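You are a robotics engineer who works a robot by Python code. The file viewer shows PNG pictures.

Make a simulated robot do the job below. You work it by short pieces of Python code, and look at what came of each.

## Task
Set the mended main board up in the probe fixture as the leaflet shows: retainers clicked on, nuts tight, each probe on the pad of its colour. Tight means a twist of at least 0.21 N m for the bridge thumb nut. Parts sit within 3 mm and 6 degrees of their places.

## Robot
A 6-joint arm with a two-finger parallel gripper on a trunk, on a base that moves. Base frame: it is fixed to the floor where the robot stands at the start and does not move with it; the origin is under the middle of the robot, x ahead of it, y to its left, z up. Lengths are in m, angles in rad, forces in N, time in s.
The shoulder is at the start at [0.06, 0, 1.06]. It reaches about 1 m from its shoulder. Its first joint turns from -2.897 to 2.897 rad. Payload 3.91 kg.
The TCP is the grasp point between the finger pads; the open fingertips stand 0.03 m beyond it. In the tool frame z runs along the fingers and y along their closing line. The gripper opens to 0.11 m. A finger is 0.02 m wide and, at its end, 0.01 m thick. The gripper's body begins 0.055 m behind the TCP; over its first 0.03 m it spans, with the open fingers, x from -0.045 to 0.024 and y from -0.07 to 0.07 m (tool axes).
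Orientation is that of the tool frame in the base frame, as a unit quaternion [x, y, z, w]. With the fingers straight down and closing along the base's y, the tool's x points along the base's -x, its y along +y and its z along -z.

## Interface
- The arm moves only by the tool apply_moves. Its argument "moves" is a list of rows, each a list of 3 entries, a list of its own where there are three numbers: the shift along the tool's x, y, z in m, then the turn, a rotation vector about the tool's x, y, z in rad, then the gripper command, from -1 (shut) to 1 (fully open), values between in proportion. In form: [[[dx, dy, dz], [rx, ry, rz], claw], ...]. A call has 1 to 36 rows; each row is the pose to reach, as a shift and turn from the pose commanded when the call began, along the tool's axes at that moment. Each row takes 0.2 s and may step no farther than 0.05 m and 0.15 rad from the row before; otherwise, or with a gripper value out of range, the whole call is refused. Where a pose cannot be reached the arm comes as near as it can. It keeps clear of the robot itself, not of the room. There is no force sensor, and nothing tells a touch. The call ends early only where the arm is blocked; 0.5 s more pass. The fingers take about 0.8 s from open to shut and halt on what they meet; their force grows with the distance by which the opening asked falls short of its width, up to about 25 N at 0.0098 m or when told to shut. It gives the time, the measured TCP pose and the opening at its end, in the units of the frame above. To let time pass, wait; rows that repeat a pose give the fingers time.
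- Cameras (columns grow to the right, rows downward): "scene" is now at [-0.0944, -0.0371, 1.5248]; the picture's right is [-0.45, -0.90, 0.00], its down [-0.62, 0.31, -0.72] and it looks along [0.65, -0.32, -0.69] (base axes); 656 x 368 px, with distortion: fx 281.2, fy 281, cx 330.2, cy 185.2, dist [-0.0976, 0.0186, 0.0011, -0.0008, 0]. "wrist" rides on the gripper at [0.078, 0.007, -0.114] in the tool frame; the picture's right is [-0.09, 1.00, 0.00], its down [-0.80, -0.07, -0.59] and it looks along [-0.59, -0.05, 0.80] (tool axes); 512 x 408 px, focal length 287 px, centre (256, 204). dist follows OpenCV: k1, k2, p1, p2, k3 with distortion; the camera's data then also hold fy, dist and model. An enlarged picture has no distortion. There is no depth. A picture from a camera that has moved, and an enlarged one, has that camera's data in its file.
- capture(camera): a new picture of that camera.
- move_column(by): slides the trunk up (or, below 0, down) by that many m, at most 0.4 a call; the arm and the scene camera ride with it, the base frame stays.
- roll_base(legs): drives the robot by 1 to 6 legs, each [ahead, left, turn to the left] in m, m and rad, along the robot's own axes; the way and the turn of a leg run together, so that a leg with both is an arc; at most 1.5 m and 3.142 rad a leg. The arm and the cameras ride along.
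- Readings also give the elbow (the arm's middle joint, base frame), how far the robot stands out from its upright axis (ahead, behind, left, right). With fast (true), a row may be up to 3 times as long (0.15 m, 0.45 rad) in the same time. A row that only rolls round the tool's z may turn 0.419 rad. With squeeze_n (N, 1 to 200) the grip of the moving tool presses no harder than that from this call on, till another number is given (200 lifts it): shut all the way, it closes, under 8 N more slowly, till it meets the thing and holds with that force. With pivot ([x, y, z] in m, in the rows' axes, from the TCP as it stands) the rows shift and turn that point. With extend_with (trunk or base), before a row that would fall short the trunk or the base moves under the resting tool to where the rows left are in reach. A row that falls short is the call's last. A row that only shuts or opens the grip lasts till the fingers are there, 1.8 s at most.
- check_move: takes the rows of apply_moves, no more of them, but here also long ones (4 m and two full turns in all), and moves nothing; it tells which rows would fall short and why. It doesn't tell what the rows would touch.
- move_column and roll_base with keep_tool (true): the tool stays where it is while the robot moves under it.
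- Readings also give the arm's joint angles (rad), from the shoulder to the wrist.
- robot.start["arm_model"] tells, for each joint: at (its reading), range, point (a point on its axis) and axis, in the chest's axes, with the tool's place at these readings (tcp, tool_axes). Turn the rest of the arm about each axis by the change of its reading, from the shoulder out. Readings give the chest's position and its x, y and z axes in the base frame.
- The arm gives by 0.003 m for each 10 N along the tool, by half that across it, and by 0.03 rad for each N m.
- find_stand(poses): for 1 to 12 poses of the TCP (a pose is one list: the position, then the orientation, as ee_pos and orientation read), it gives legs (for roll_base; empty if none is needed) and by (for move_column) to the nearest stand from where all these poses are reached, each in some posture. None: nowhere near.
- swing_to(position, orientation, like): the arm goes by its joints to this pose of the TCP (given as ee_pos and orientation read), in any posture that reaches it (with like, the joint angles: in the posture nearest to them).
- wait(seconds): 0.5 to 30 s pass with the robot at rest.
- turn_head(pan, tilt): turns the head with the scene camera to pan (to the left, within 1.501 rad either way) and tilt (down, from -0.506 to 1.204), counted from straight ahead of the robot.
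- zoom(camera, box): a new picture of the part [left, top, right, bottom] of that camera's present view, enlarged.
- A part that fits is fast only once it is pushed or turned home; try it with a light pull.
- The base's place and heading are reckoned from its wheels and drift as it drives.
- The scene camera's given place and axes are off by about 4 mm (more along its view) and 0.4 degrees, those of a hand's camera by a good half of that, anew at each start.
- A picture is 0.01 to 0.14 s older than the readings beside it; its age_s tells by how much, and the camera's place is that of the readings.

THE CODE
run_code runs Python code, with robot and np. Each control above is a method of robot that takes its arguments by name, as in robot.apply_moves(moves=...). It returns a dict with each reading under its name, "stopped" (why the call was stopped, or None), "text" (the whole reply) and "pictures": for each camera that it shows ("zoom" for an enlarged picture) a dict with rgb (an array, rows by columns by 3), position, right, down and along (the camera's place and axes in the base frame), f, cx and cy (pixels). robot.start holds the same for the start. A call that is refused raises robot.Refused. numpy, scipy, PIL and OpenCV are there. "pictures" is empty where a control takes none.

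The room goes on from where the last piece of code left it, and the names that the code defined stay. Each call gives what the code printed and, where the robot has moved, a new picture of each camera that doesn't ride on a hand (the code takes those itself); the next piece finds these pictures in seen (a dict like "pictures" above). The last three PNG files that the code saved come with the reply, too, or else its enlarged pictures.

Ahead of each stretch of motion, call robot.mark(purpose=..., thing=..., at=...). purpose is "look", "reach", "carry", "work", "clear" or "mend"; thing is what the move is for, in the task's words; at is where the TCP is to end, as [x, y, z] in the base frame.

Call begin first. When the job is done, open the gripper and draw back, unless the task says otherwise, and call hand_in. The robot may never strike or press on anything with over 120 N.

Request:
begin()

```text
The code runs in /workdir/runs/start0.
time: 0.0
ee_pos: [0.5174, -0.0351, 1.1594]
orientation: [0.0, 1.0, 0.0, 0.0]
gripper_width: 0.11
joint angles: [-0.066, 0.368, 0.0, 1.384, 0.0, 1.389, 0.066]
elbow: [0.1669, 0.0074, 1.4779]
trunk travel left (down, up): [-0.475, 0.065]
robot x, y, heading: [0.0008, -0.0007, -0.001]
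stands out: [0.563, 0.28, 0.28, 0.28]
chest position: [0.0012, -0.0002, 1.0593]
chest axes: [[1.0, 0.0, -0.0008], [0.0, 1.0, 0.0], [0.0008, 0.0, 1.0]]
head pan, tilt: [-0.463, 0.766]
at 0 s; pictures: scene
```

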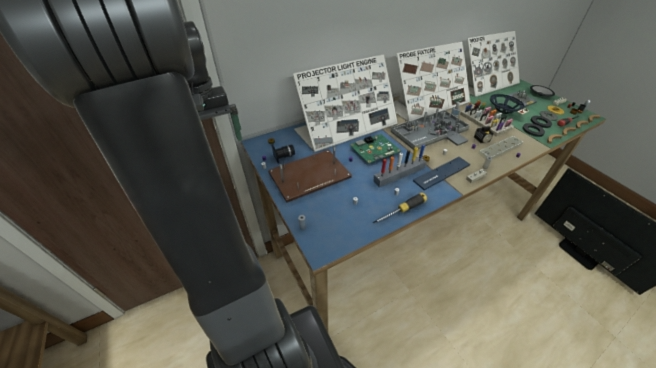

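```python
print(robot.start.keys())
print(robot.start['text'])
print(robot.start['arm_model'])
from PIL import Image
def save(p,name):
    Image.fromarray(p['rgb']).save(name)
r=robot.zoom(camera='scene',box=[385,30,495,130])
print(r['text'])
print({k:v for k,v in r['pictures']['zoom'].items() if k!='rgb'}, r['pictures']['zoom']['rgb'].shape)
save(r['pictures']['zoom'],'a.png')
r=robot.zoom(camera='scene',box=[250,120,480,240])
save(r['pictures']['zoom'],'b.png')
r=robot.zoom(camera='scene',box=[400,70,620,200])
save(r['pictures']['zoom'],'c.png')
```

```text
dict_keys(['stopped', 'text', 'time', 'ee_pos', 'orientation', 'gripper_width', 'joint angles', 'elbow', 'trunk travel left (down, up)', 'robot x, y, heading', 'stands out', 'chest position', 'chest axes', 'head pan, tilt', 'pictures', 'arm_model'])
time: 0.0
ee_pos: [0.5174, -0.0351, 1.1594]
orientation: [0.0, 1.0, 0.0, 0.0]
gripper_width: 0.11
joint angles: [-0.066, 0.368, 0.0, 1.384, 0.0, 1.389, 0.066]
elbow: [0.1669, 0.0074, 1.4779]
trunk travel left (down, up): [-0.475, 0.065]
robot x, y, heading: [0.0008, -0.0007, -0.001]
stands out: [0.563, 0.28, 0.28, 0.28]
chest position: [0.0012, -0.0002, 1.0593]
chest axes: [[1.0, 0.0, -0.0008], [0.0, 1.0, 0.0], [0.0008, 0.0, 1.0]]
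head pan, tilt: [-0.463, 0.766]
{'at': [-0.06562, 0.36809, 0.0, 1.38352, 0.0, 1.38981, 0.06562], 'range': [[-2.86234, 2.86234], [-1.46608, 2.05949], [0.0, 0.0], [0.03491, 2.6529], [-2.86234, 2.86234], [-2.00713, 2.00713], [-3.00197, 3.00197]], 'point': [[0.0593, 0.0, -0.1798], [0.0591, 0.0, 0.0002], [0.1053, 0.0031, 0.1206], [0.1667, 0.0071, 0.4194], [0.2708, 0.0139, 0.3496], [0.5154, -0.0353, 0.3058], [0.5154, -0.0353, 0.2358]], 'axis': [[0.0008, 0.0, -1.0], [-0.0655, 0.9979, -0.0001], [0.0, 0.0, 0.0], [-0.0655, 0.9979, -0.0001], [0.9817, 0.0644, -0.1792], [-0.0655, 0.9979, -0.0001], [0.0008, -0.0001, -1.0]], 'slides': [False, False, False, False, False, False, False], 'tcp': [0.5156, -0.0353, 0.1008], 'tool_axes': [[-1.0, 0.0, -0.0008], [0.0, 1.0, -0.0001], [0.0008, -0.0001, -1.0]]}
3.38 times; it has an f, cx and cy of its own
{'position': array([-0.0944, -0.0371,  1.5248]), 'right': array([-4.455e-01, -8.953e-01,  4.000e-04]), 'down': array([-0.6209,  0.3087, -0.7206]), 'along': array([ 0.645 , -0.3213, -0.6934]), 'f': 949.1, 'cx': -63.0, 'cy': 561.0, 'age_s': 0.042} (373, 656, 3)
at 0 s; pictures: a.png, b.png, c.png
```

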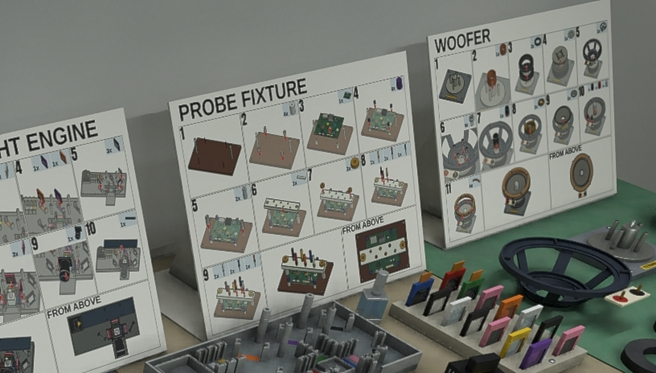

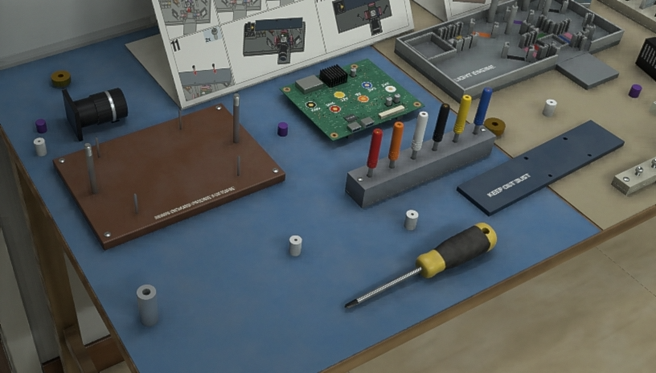

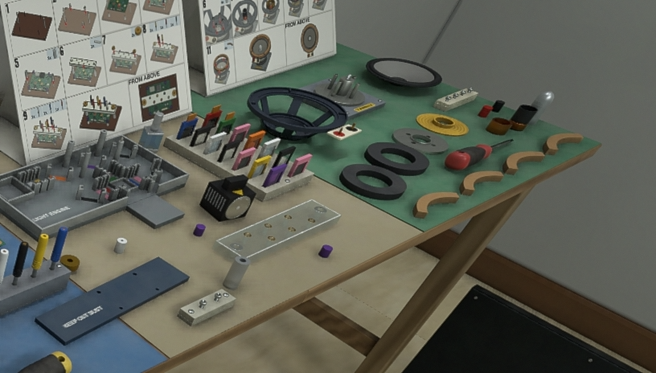

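```python
def zs(box,name,cam='scene',up=1):
    r=robot.zoom(camera=cam,box=box)
    p=r['pictures']['zoom']
    im=Image.fromarray(p['rgb'])
    if up!=1: im=im.resize((int(im.width*up),int(im.height*up)),Image.LANCZOS)
    im.save(name)
    print(r['text'], p['rgb'].shape)
    return p
zs([395,40,470,82],'a.png',up=2)
zs([400,65,475,107],'b.png',up=2)
zs([400,82,475,124],'c.png',up=2)
```

```text
7.76 times; it has an f, cx and cy of its own (373, 656, 3)
7.98 times; it has an f, cx and cy of its own (373, 656, 3)
8.14 times; it has an f, cx and cy of its own (373, 656, 3)
at 0 s; pictures: a.png, b.png, c.png
```

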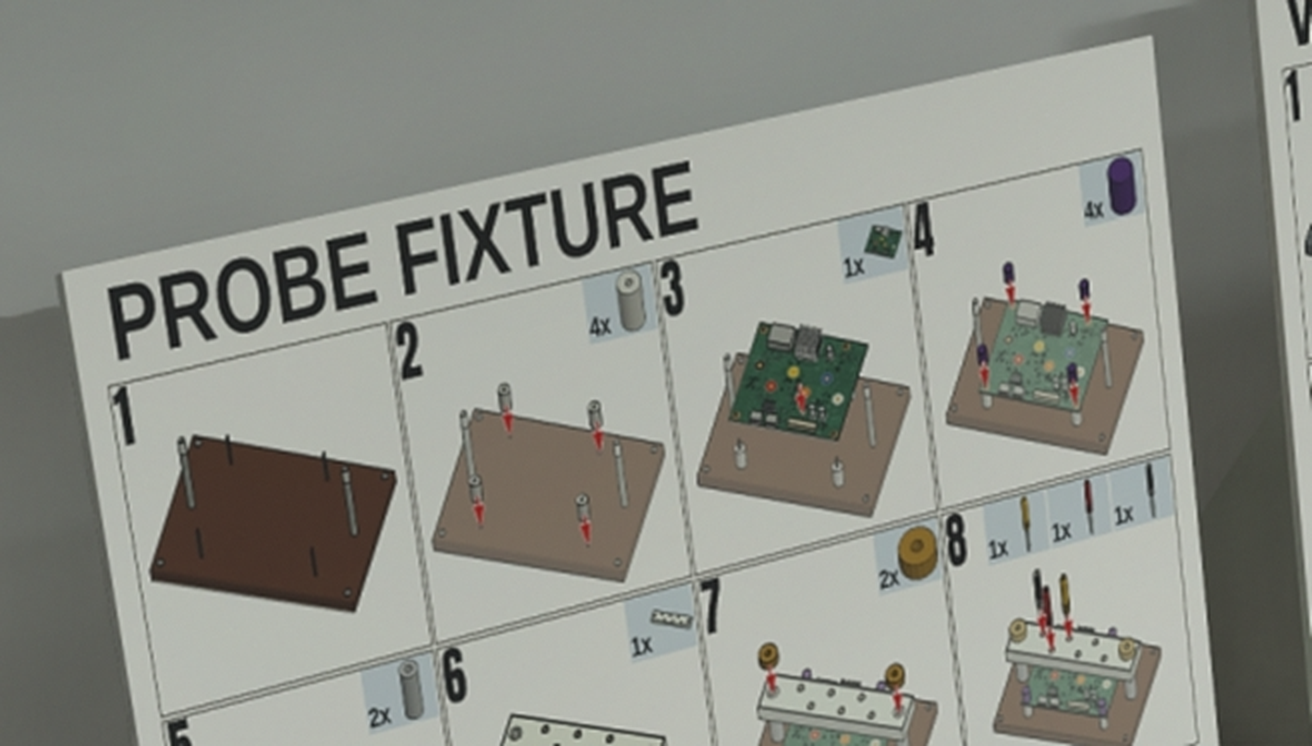

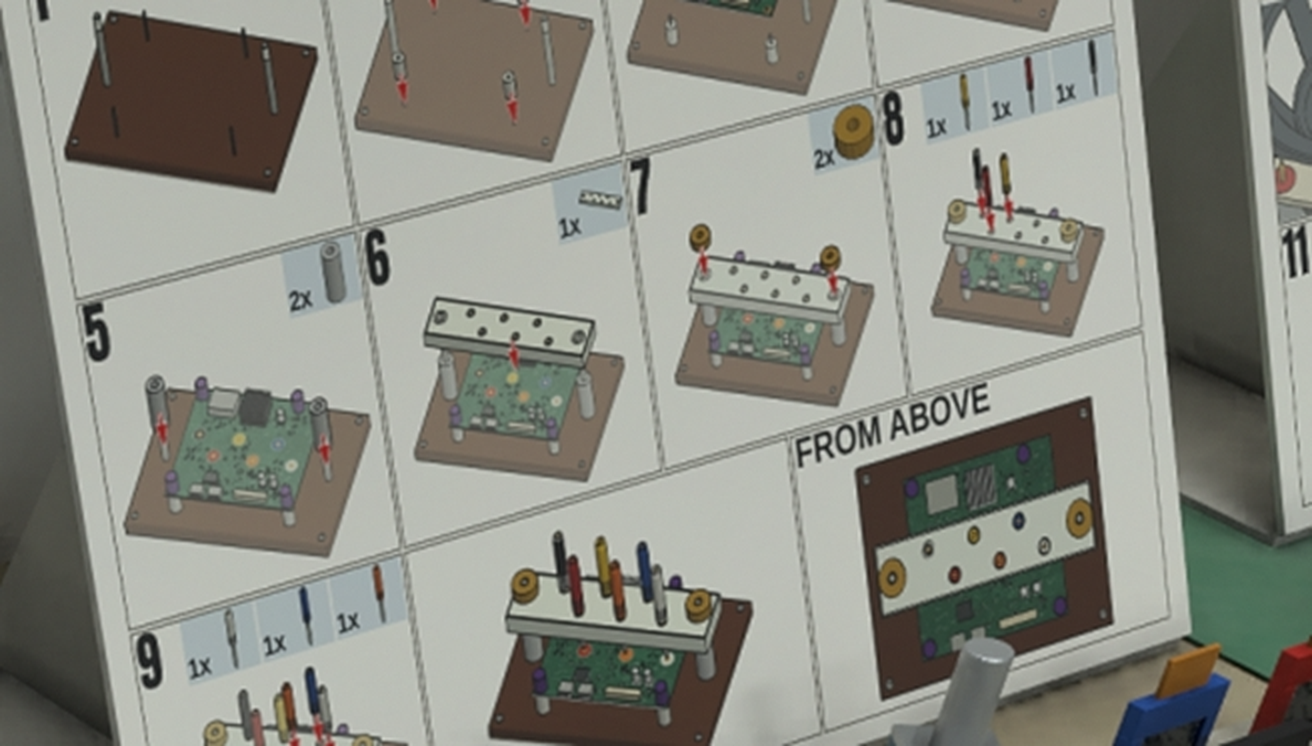

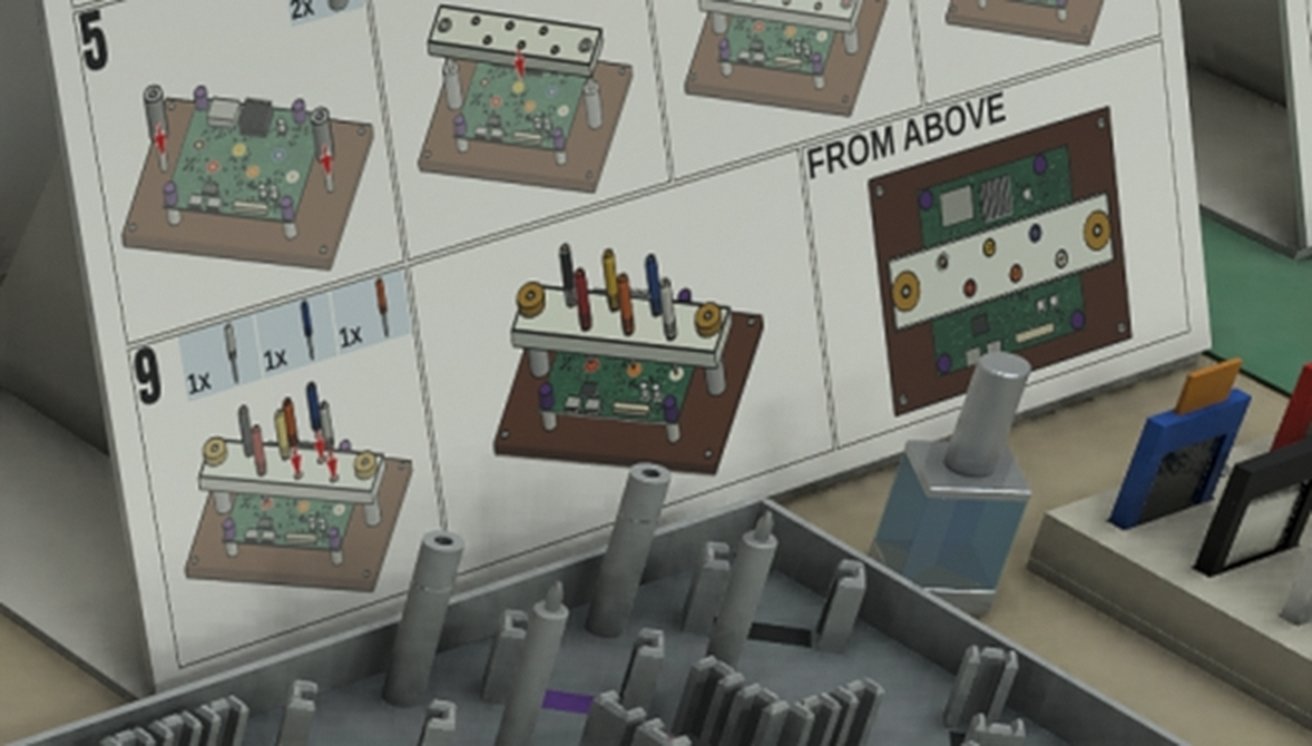

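```python
zA=zs([255,130,365,205],'a.png',up=2)
zB=zs([340,125,450,195],'b.png',up=2)
zC=zs([425,125,535,190],'c.png',up=2)
```

```text
4.92 times; it has an f, cx and cy of its own (373, 656, 3)
5.21 times; it has an f, cx and cy of its own (373, 656, 3)
5.40 times; it has an f, cx and cy of its own (373, 656, 3)
at 0 s; pictures: a.png, b.png, c.png
```

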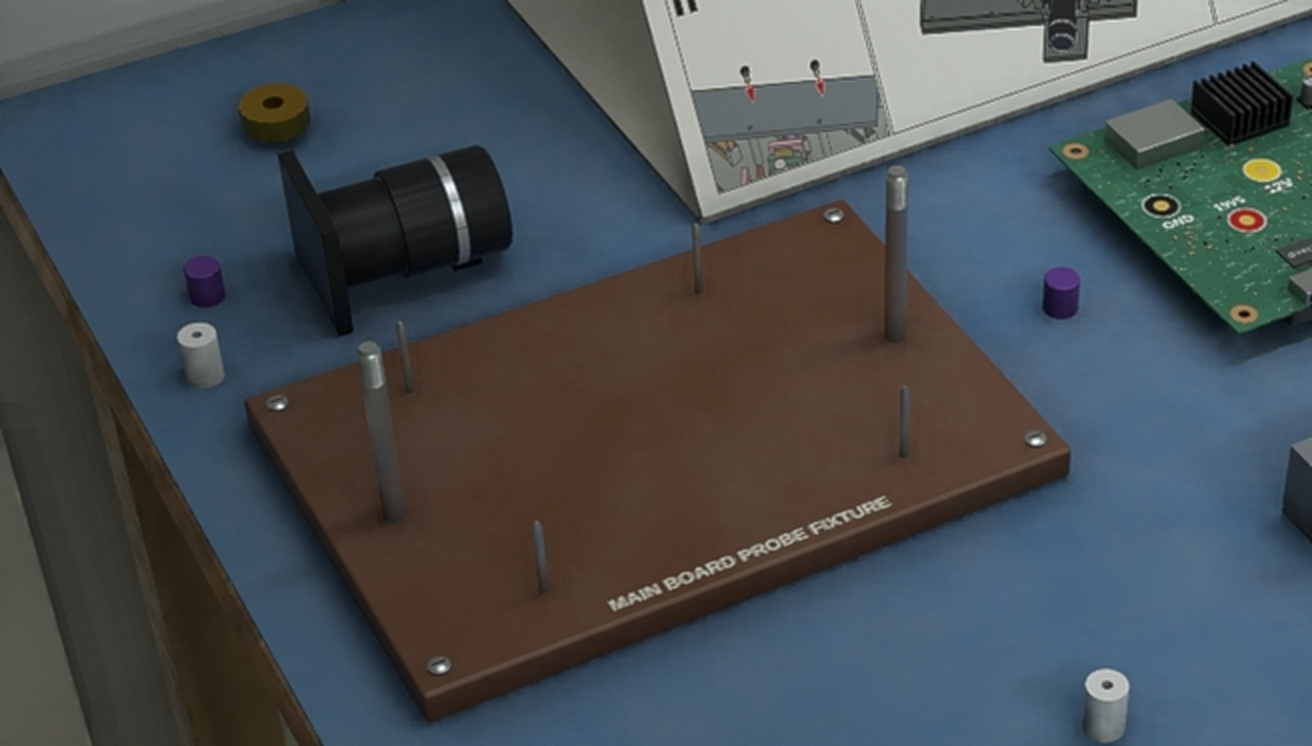

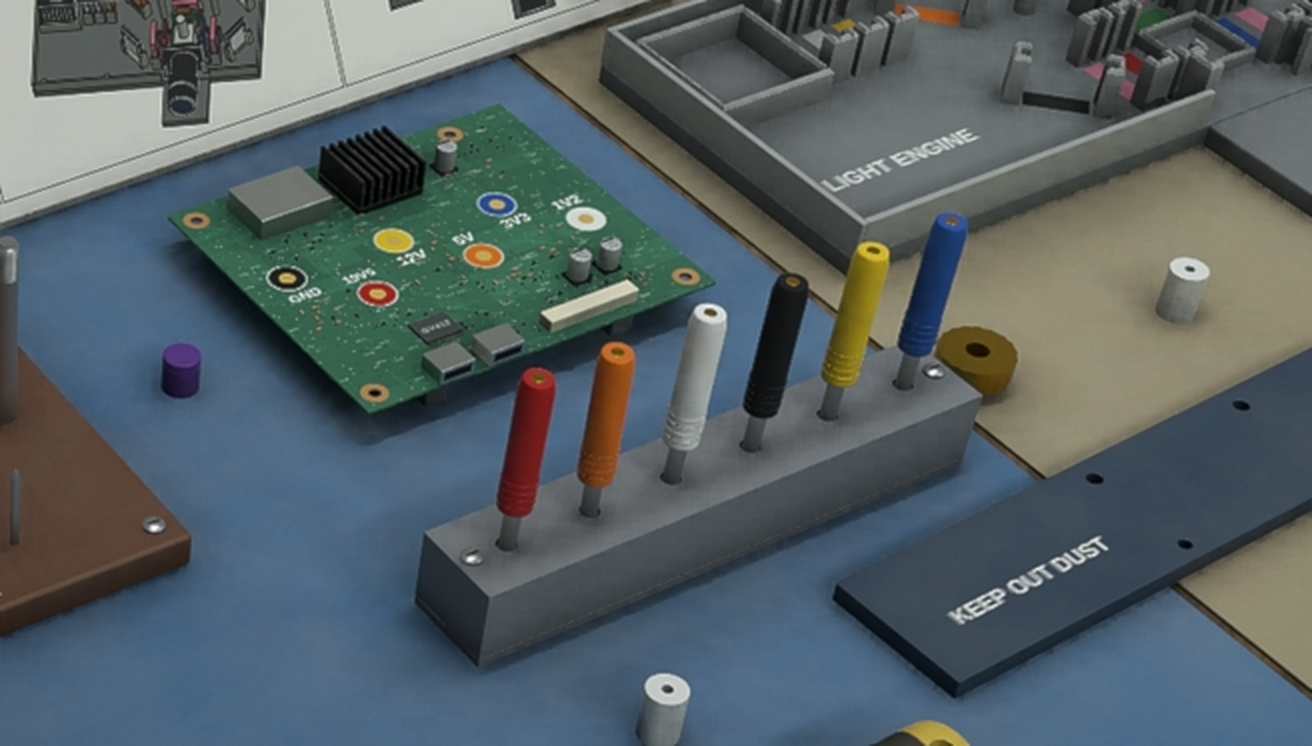

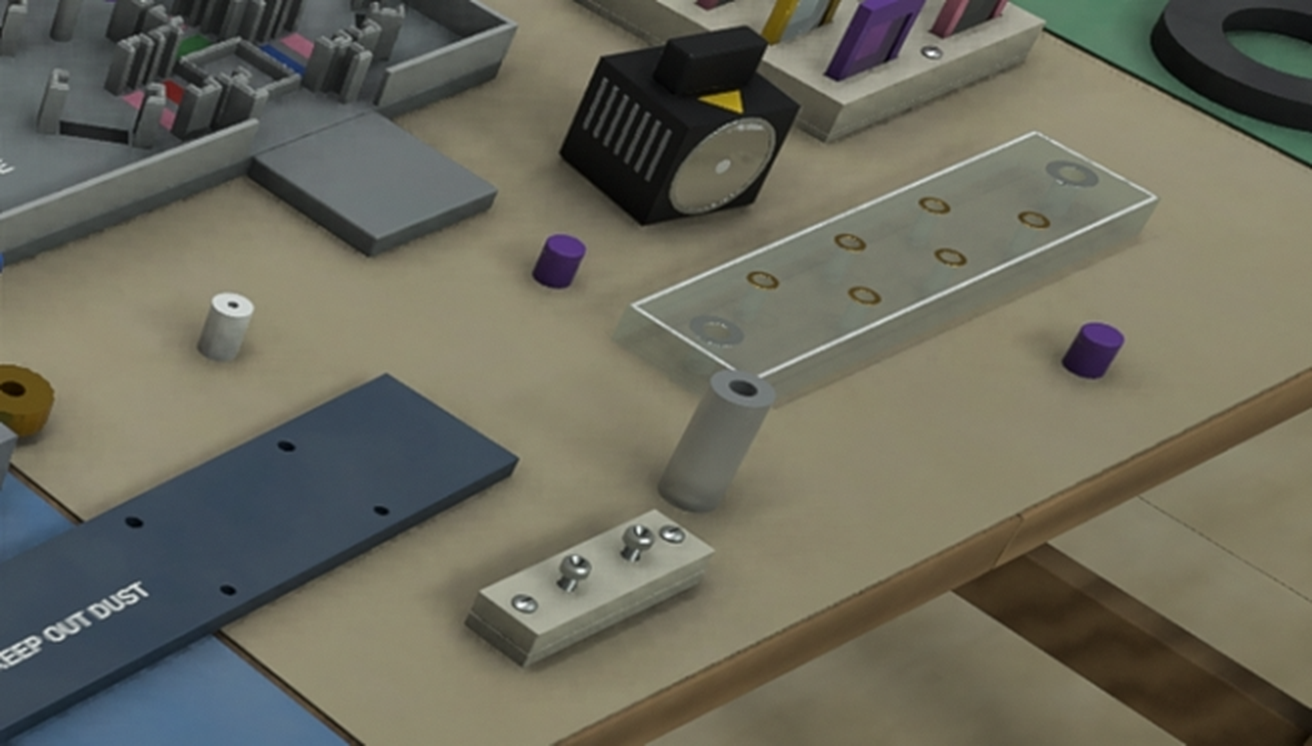

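```python
import cv2, pickle
from scipy.spatial.transform import Rotation as Rot
np.set_printoptions(precision=4,suppress=True,linewidth=150)
def ray(p,u,v):
    if 'dist' in p and p.get('dist') is not None:
        K=np.array([[p['f'],0,p['cx']],[0,p.get('fy',p['f']),p['cy']],[0,0,1]])
        x,y=cv2.undistortPointsIter(np.array([[[u,v]]],float),K,np.array(p['dist'],float),None,None,(3,100,1e-10))[0,0]
    else:
        x=(u-p['cx'])/p['f']; y=(v-p['cy'])/p['f']
    d=np.array(p['right'])*x+np.array(p['down'])*y+np.array(p['along'])
    return np.array(p['position'],float), d/np.linalg.norm(d)
def onz(p,u,v,z):
    o,d=ray(p,u,v); return o+d*(z-o[2])/d[2]
def proj(p,X):
    X=np.atleast_2d(X)-p['position']
    c=np.stack([X@p['right'],X@p['down'],X@p['along']],1)
    if 'dist' in p and p.get('dist') is not None:
        K=np.array([[p['f'],0,p['cx']],[0,p.get('fy',p['f']),p['cy']],[0,0,1]])
        return cv2.projectPoints(c,np.zeros(3),np.zeros(3),K,np.array(p['dist'],float))[0][:,0].squeeze()
    return np.stack([c[:,0]/c[:,2]*p['f']+p['cx'],c[:,1]/c[:,2]*p['f']+p['cy']],1).squeeze()
S0=robot.start['pictures']['scene']
print({k:v for k,v in S0.items() if k!='rgb'})
zD=zs([285,185,440,285],'a.png',up=2)
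zE=zs([490,130,620,235],'b.png',up=2)
zF=zs([220,225,400,368],'c.png',up=2)
print('foot',onz(S0,520,218,0))
for z in (0.7,0.75,0.8):
    print(z,'corners',onz(S0,313,272,z),onz(S0,606,119,z),onz(S0,240,141,z))
```

```text
{'position': array([-0.0944, -0.0371,  1.5248]), 'right': array([-0.4455, -0.8953,  0.0004]), 'down': array([-0.6209,  0.3087, -0.7206]), 'along': array([ 0.645 , -0.3213, -0.6934]), 'f': 281.2, 'cx': 330.2, 'cy': 185.2, 'fy': 281.0, 'dist': array([-0.0976,  0.0186,  0.0011, -0.0008,  0.    ]), 'model': 'radial', 'age_s': 0.042}
3.63 times; it has an f, cx and cy of its own (373, 656, 3)
3.19 times; it has an f, cx and cy of its own (373, 656, 3)
2.44 times; it has an f, cx and cy of its own (373, 656, 3)
foot [ 0.4014 -1.8291  0.    ]
0.7 corners [ 0.336  -0.1898  0.7   ] [ 0.436  -2.2834  0.7   ] [ 1.1722 -0.1509  0.7   ]
0.75 corners [ 0.3099 -0.1805  0.75  ] [ 0.4038 -2.1473  0.75  ] [ 1.0954 -0.144   0.75  ]
0.8 corners [ 0.2838 -0.1713  0.8   ] [ 0.3717 -2.0111  0.8   ] [ 1.0186 -0.1371  0.8   ]
at 0 s; pictures: a.png, b.png, c.png
```

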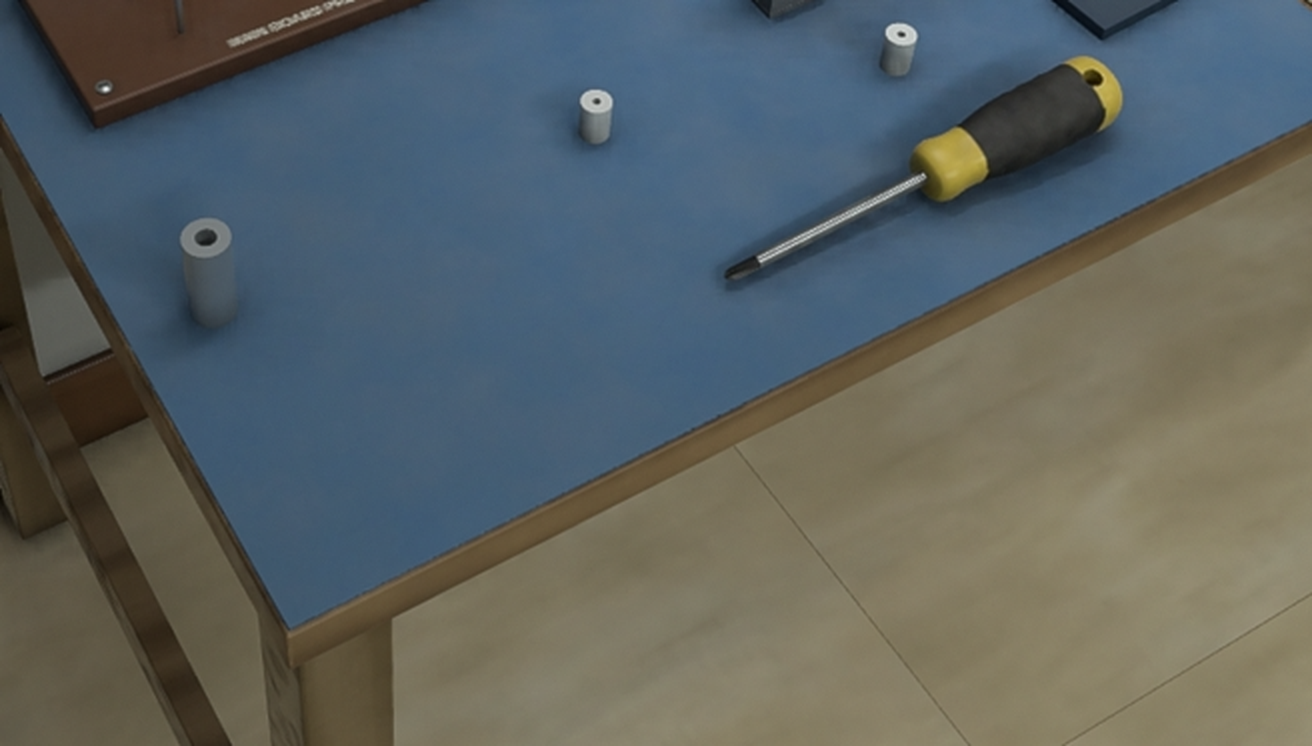

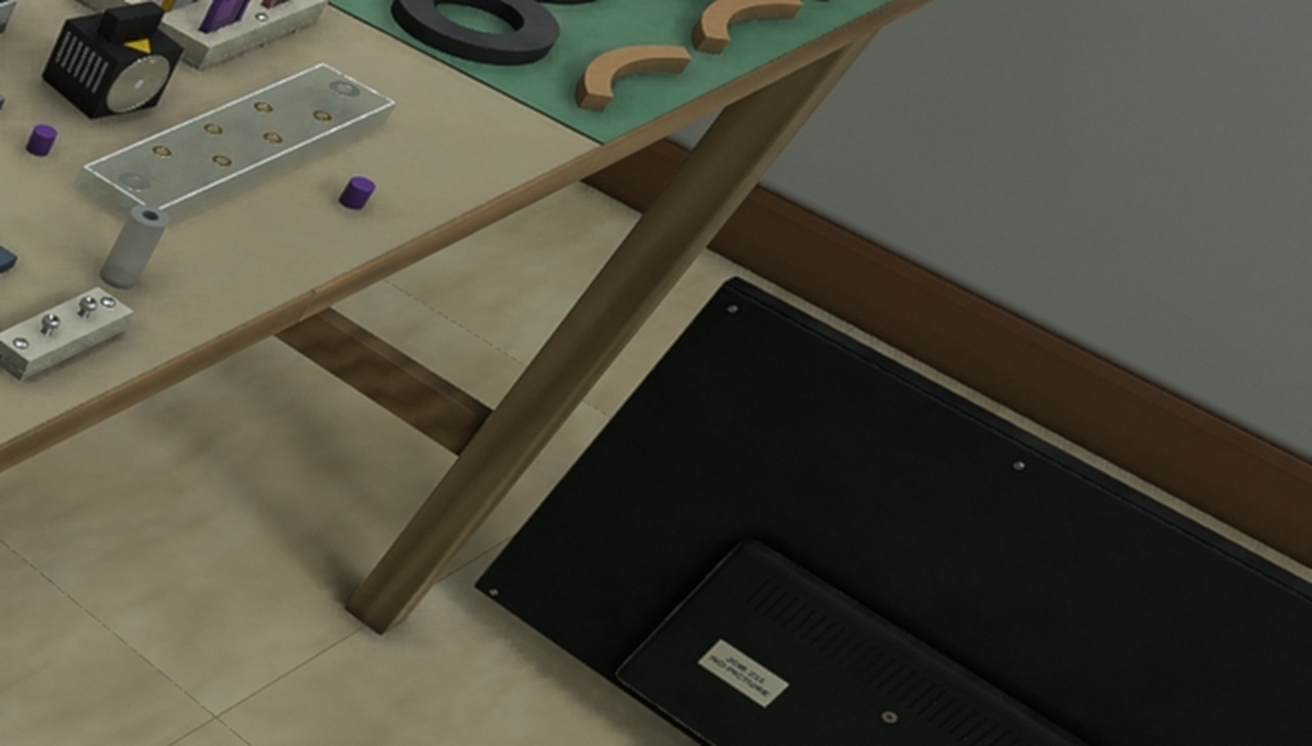

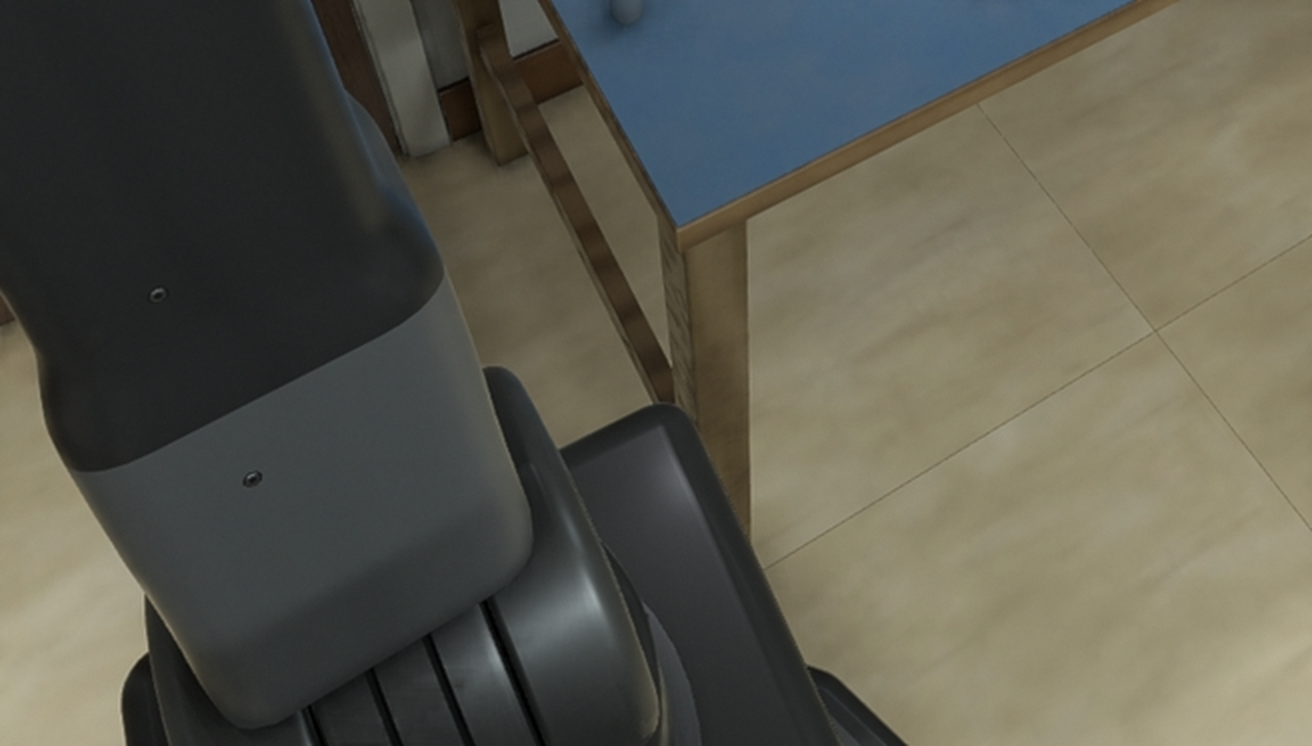

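```python
r=robot.capture(camera='wrist'); W0=r['pictures']['wrist']
print({k:v for k,v in W0.items() if k!='rgb'})
Image.fromarray(W0['rgb']).resize((1024,816),Image.LANCZOS).save('a.png')
zW=zs([330,130,512,330],'b.png',cam='wrist',up=2)
print(onz(zE,382/2,633/2,0), onz(zE,346/2,607/2,0), onz(zF,500/2,166/2,0))
```

```text
{'position': array([ 0.4399, -0.0292,  1.2736]), 'right': array([0.088 , 0.9961, 0.0007]), 'down': array([ 0.8015, -0.0713,  0.5938]), 'along': array([ 0.5915, -0.0518, -0.8046]), 'f': 286.8, 'cx': 256.0, 'cy': 204.0, 'age_s': 0.046}
2.04 times; it has an f, cx and cy of its own (408, 512, 3)
[ 0.3781 -1.8175  0.    ] [ 0.4195 -1.815   0.    ] [ 0.8833 -0.1581  0.    ]
at 0 s; pictures: a.png, b.png
```

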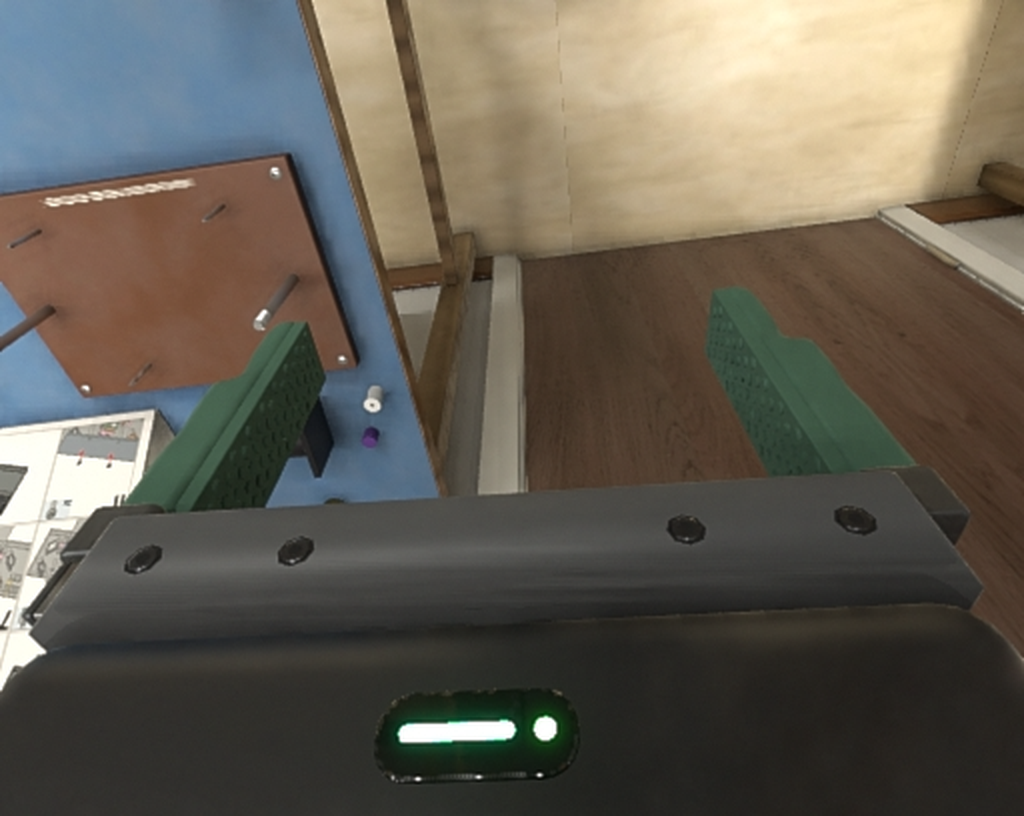

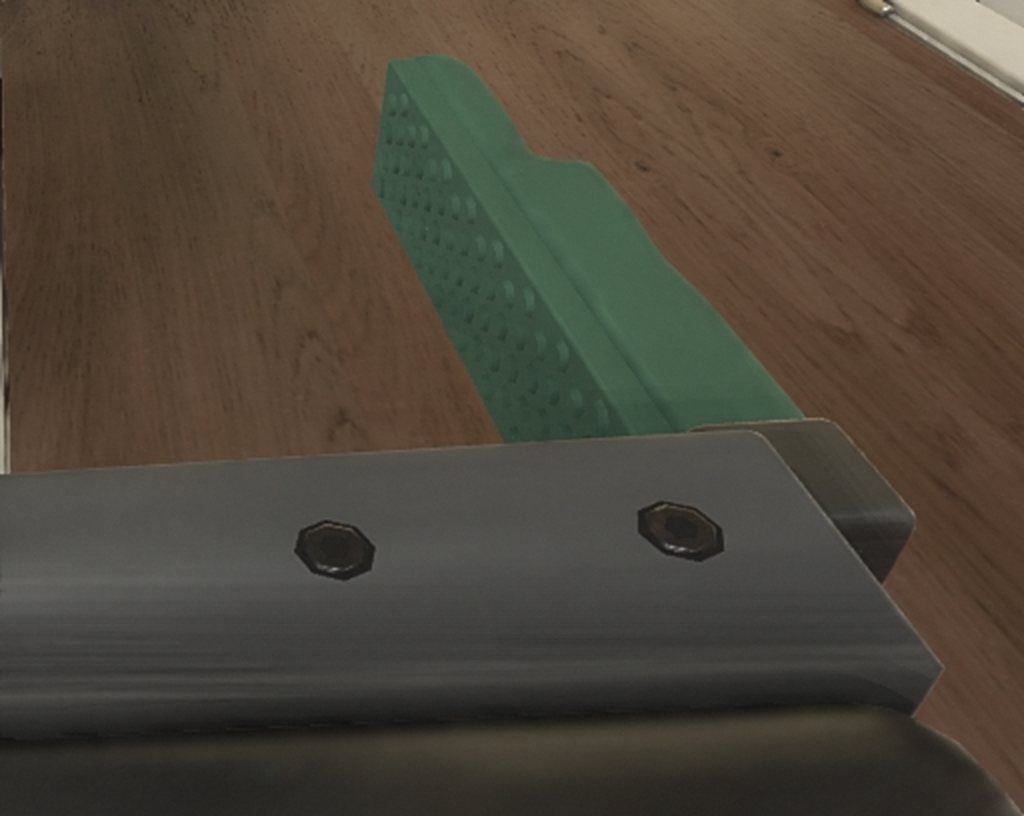

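```python
def tri(obs):
    A=np.zeros((3,3));b=np.zeros(3);rs=[]
    for p,u,v in obs:
        o,d=ray(p,u,v);M=np.eye(3)-np.outer(d,d);A+=M;b+=M@o;rs.append((o,M))
    X=np.linalg.solve(A,b)
    return X,np.array([np.linalg.norm(M@(X-o)) for o,M in rs])
def h(p,u,v,up=2): return (p,(u+.5)/up-.5,(v+.5)/up-.5)
for a,b in [((275,173),(439,665)),((342,359),(277,403)),((86,388),(833,215)),((373,405),(197,335)),((260,323),(370,348))]:
    print(tri([h(W0,*a),h(zA,*b)]))
```

```text
(array([ 0.526 , -0.1944,  0.8722]), array([0.0012, 0.0012]))
(array([ 0.6688, -0.1861,  0.8776]), array([0.0011, 0.0011]))
(array([ 0.6809, -0.4119,  0.8748]), array([0.0012, 0.0012]))
(array([ 0.7134, -0.1706,  0.8816]), array([0.0009, 0.0009]))
(array([ 0.5981, -0.2044,  0.9476]), array([0.0002, 0.0002]))
at 0 s; pictures: none, as the robot has not moved
```

```python
T=0.86
def q(p,u,v,z): return onz(*h(p,u,v),z)
rough={
'pinFL':q(zA,543,592,T+.012),'pinFR':q(zA,905,456,T+.012),'pinBL':q(zA,408,390,T+.012),'pinBR':q(zA,699,291,T+.012),
'postL':q(zA,393,514,T+.012),'postR':q(zA,895,334,T+.012),
'sp1':q(zA,197,335,T+.02),'sp2':q(zA,1107,684,T+.02),'sp3':q(zB,667,688,T+.02),'sp4':q(zB,1189,268,T+.02),
'ret1':q(zA,202,267,T+.014),'ret2':q(zA,1062,278,T+.014),'ret3':q(zC,565,246,T+.014),'ret4':q(zC,1101,334,T+.014),
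'nut1':q(zA,273,102,T+.012),'nut2':q(zB,978,349,T+.012),
'sl1':q(zD,206,236,T+.05),'sl2':q(zC,742,387,T+.05),
'brL':q(zC,717,330,T+.012),'brR':q(zC,1072,174,T+.012),
'bFL':q(zB,374,393,T+.012),'bFR':q(zB,685,276,T+.012),'bBL':q(zB,196,220,T+.012),'bBR':q(zB,449,134,T+.012),
'red':q(zB,507,545,T+.03),'blue':q(zB,903,385,T+.03),
'corner':onz(S0,313,272,T),'corner2':onz(S0,606,119,T),'corner3':onz(S0,240,141,T),'leaflet':q(zA,703,220,T)}
for k,v in rough.items(): print(k,v)
for a,b in [('pinFL','pinFR'),('pinBL','pinBR'),('pinFL','pinBL'),('pinFR','pinBR'),('postL','postR'),('brL','brR'),('bFL','bFR'),('bBL','bBR'),('bFL','bBL'),('bFR','bBR')]:
    d=rough[b]-rough[a];print(a,b,np.linalg.norm(d),np.degrees(np.arctan2(d[1],d[0])))
```

```text
pinFL [ 0.5419 -0.2361  0.872 ]
pinFR [ 0.5485 -0.3758  0.872 ]
pinBL [ 0.6604 -0.231   0.872 ]
pinBR [ 0.6658 -0.3487  0.872 ]
postL [ 0.6005 -0.204   0.872 ]
postR [ 0.6103 -0.4033  0.872 ]
sp1 [ 0.7147 -0.1701  0.88  ]
sp2 [ 0.4148 -0.3798  0.88  ]
sp3 [ 0.3898 -0.5231  0.88  ]
sp4 [ 0.4835 -0.8255  0.88  ]
ret1 [ 0.7607 -0.1848  0.874 ]
ret2 [ 0.6096 -0.4738  0.874 ]
ret3 [ 0.4616 -0.9669  0.874 ]
ret4 [ 0.3391 -1.0946  0.874 ]
nut1 [ 0.8562 -0.2432  0.872 ]
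nut2 [ 0.4876 -0.7328  0.872 ]
sl1 [ 0.3961 -0.1917  0.91  ]
sl2 [ 0.3483 -0.9056  0.91  ]
brL [ 0.4026 -0.9782  0.872 ]
brR [ 0.4117 -1.1773  0.872 ]
bFL [ 0.5628 -0.5252  0.872 ]
bFR [ 0.5699 -0.6648  0.872 ]
bBL [ 0.681  -0.5203  0.872 ]
bBR [ 0.6866 -0.6377  0.872 ]
red [ 0.4592 -0.5086  0.89  ]
blue [ 0.4674 -0.6772  0.89  ]
corner [ 0.2525 -0.1602  0.86  ]
corner2 [ 0.3331 -1.8477  0.86  ]
corner3 [ 0.9265 -0.1288  0.86  ]
leaflet [ 0.7201 -0.3742  0.86  ]
pinFL pinFR 0.13983450680161574 -87.2773793789248
pinBL pinBR 0.1178422898326072 -87.35170037736076
pinFL pinBL 0.11861611761719987 2.473463303871219
pinFR pinBR 0.1203931814535458 12.99840476117247
postL postR 0.19954569376679715 -87.19129170473951
brL brR 0.19936879195978607 -87.35618896609627
bFL bFR 0.13983318638613462 -87.10437379443101
bBL bBR 0.11749472543538479 -87.24056830694677
bFL bBL 0.11820960280447143 2.3487652915991544
bFR bBR 0.11981726297606674 13.0921020944435
at 0 s; pictures: none, as the robot has not moved
```

```python
for nm,uv in [('box corner',(665,405)),('box side',(805,665)),('box front',(562,448)),('lower',(820,670)),('lower2',(905,745)),('upper corner',(500,368)),('left',(130,670))]:
    print(nm,[q(zF,*uv,z)[:2] for z in (0.2,0.3,0.6,0.7,0.8,0.9,1.0)])
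def quat_yaw(psi):
    # tool straight down, turned by psi about base z from the start orientation
    return (Rot.from_euler('z',psi)*Rot.from_quat([0,1,0,0])).as_quat()
poses=[list(rough[k][:2])+[0.897]+list(quat_yaw(0)) for k in ('nut1','ret4','ret1','sl1','sp3','postL')]+[[0.407,-1.078,0.897]+list(quat_yaw(-1.5))]
print(robot.find_stand(poses=[[float(x) for x in p] for p in poses])['text'])
```

```text
box corner [array([ 0.4374, -0.1997]), array([ 0.3973, -0.1874]), array([ 0.2768, -0.1506]), array([ 0.2367, -0.1383]), array([ 0.1966, -0.1261]), array([ 0.1564, -0.1138]), array([ 0.1163, -0.1015])]
box side [array([ 0.1851, -0.2183]), array([ 0.164 , -0.2047]), array([ 0.1007, -0.1636]), array([ 0.0796, -0.1499]), array([ 0.0585, -0.1363]), array([ 0.0374, -0.1226]), array([ 0.0163, -0.1089])]
box front [array([ 0.4437, -0.0973]), array([ 0.4031, -0.0927]), array([ 0.2812, -0.0791]), array([ 0.2406, -0.0746]), array([ 0.2 , -0.07]), array([ 0.1594, -0.0655]), array([ 0.1188, -0.0609])]
lower [array([ 0.1762, -0.2279]), array([ 0.1558, -0.2135]), array([ 0.0945, -0.1703]), array([ 0.0741, -0.1559]), array([ 0.0537, -0.1415]), array([ 0.0332, -0.1271]), array([ 0.0128, -0.1127])]
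lower2 [array([ 0.0985, -0.2647]), array([ 0.084 , -0.2475]), array([ 0.0403, -0.196 ]), array([ 0.0257, -0.1788]), array([ 0.0111, -0.1616]), array([-0.0034, -0.1444]), array([-0.018 , -0.1273])]
upper corner [array([ 0.5421, -0.0697]), array([ 0.494 , -0.0673]), array([ 0.3499, -0.0599]), array([ 0.3019, -0.0574]), array([ 0.2538, -0.055 ]), array([ 0.2058, -0.0525]), array([ 0.1577, -0.05  ])]
left [array([0.4349, 0.2921]), array([0.395 , 0.2673]), array([0.2751, 0.1927]), array([0.2352, 0.1679]), array([0.1952, 0.143 ]), array([0.1552, 0.1182]), array([0.1153, 0.0933])]
legs: [[0.225, -0.525, 0.0]]
by: -0.2
at 0 s; pictures: scene
```

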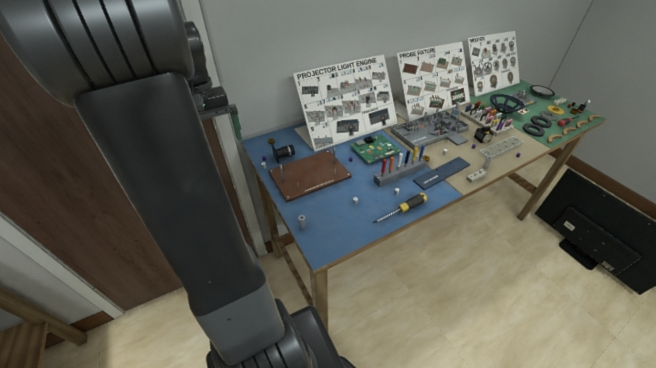

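```python
def tiles(cam,boxes):
    return [robot.zoom(camera=cam,box=b)['pictures']['zoom'] for b in boxes]
START_T=tiles('scene',[[255,130,345,181],[265,150,355,201],[340,125,430,176],[365,140,455,191],[455,125,545,176],[290,185,380,236],[405,85,480,124],[430,80,475,112]])
# leg 2 is an arc: express the chord in the arc's own terms
def arc_leg(chord,turn):
    c=np.array(chord,float)
    if abs(turn)<1e-6: return [float(c[0]),float(c[1]),0.0]
    a=-turn/2; Rm=np.array([[np.cos(a),-np.sin(a)],[np.sin(a),np.cos(a)]])
    v=Rm@c*(turn/2)/np.sin(turn/2)
    return [float(v[0]),float(v[1]),float(turn)]
legs=[[-0.11,-0.18,0.0],arc_leg([0.09,-0.255],-0.52)]
print(legs)
robot.mark(purpose='reach',thing='spacers (stand at the bench)',at=[0.41,-0.72,1.16])
r=robot.roll_base(legs=legs);print(r['text'])
r=robot.turn_head(pan=0.55,tilt=0.85);print(r['text'])
```

```text
[[-0.11, -0.18, 0.0], [0.1542628012383992, -0.22582793684213107, -0.52]]
time: 3.4
ee_pos: [0.4227, -0.7093, 1.1597]
orientation: [0.25, 0.968, 0.001, -0.001]
gripper_width: 0.11
joint angles: [-0.066, 0.368, 0.0, 1.382, 0.0, 1.391, 0.066]
elbow: [0.1395, -0.5046, 1.476]
trunk travel left (down, up): [-0.475, 0.065]
robot x, y, heading: [-0.0146, -0.429, -0.504]
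stands out: [0.563, 0.28, 0.28, 0.28]
chest position: [-0.012, -0.4266, 1.0607]
chest axes: [[0.8751, -0.484, -0.001], [0.484, 0.8751, 0.0001], [0.0008, -0.0006, 1.0]]
head pan, tilt: [-0.463, 0.766]
time: 5.1
ee_pos: [0.4226, -0.7091, 1.16]
orientation: [0.249, 0.968, 0.0, -0.001]
gripper_width: 0.11
joint angles: [-0.066, 0.368, 0.0, 1.382, 0.0, 1.391, 0.066]
elbow: [0.1395, -0.5046, 1.476]
trunk travel left (down, up): [-0.475, 0.065]
robot x, y, heading: [-0.0145, -0.4291, -0.504]
stands out: [0.563, 0.28, 0.28, 0.28]
chest position: [-0.012, -0.4266, 1.0607]
chest axes: [[0.8751, -0.4839, -0.0008], [0.4839, 0.8751, 0.0], [0.0007, -0.0004, 1.0]]
head pan, tilt: [0.548, 0.85]
at 5 s; pictures: scene, 023_zoom.png, 024_zoom.png, 025_zoom.png
```

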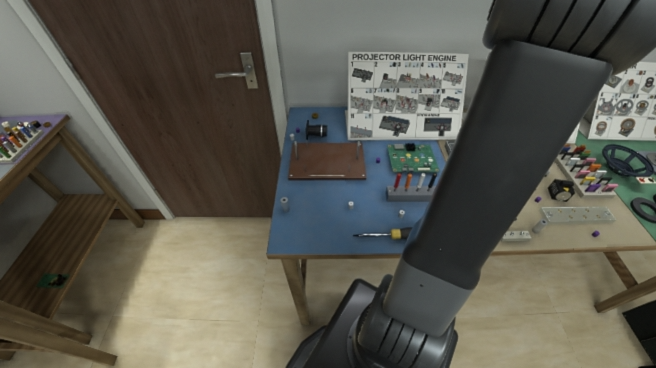

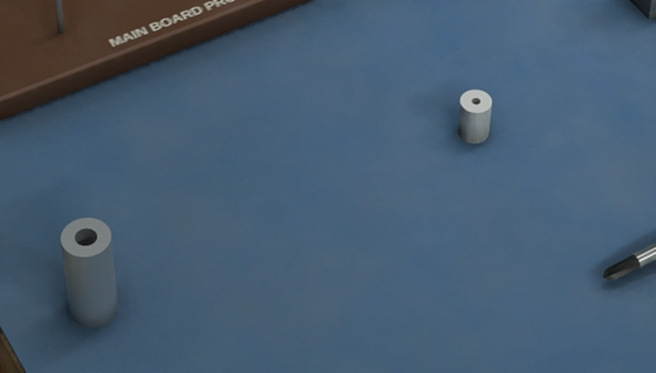

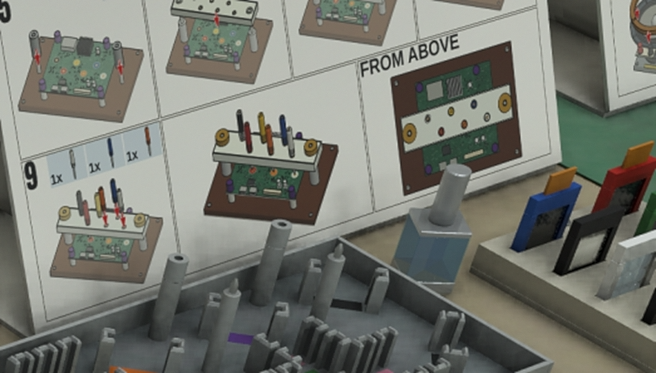

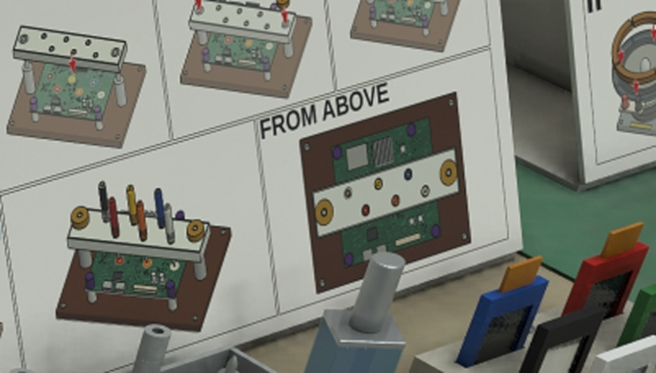

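```python
S1=seen['scene']
z1=zs([255,230,420,340],'a.png',up=2)
z2=zs([275,105,385,185],'b.png',up=2)
r=robot.capture(camera='wrist'); W1=r['pictures']['wrist']
Image.fromarray(W1['rgb']).resize((1024,816),Image.LANCZOS).save('c.png')
print(S1['position'])
```

```text
3.21 times; it has an f, cx and cy of its own (373, 656, 3)
4.59 times; it has an f, cx and cy of its own (373, 656, 3)
[-0.0815 -0.3416  1.518 ]
at 5 s; pictures: a.png, b.png, c.png
```

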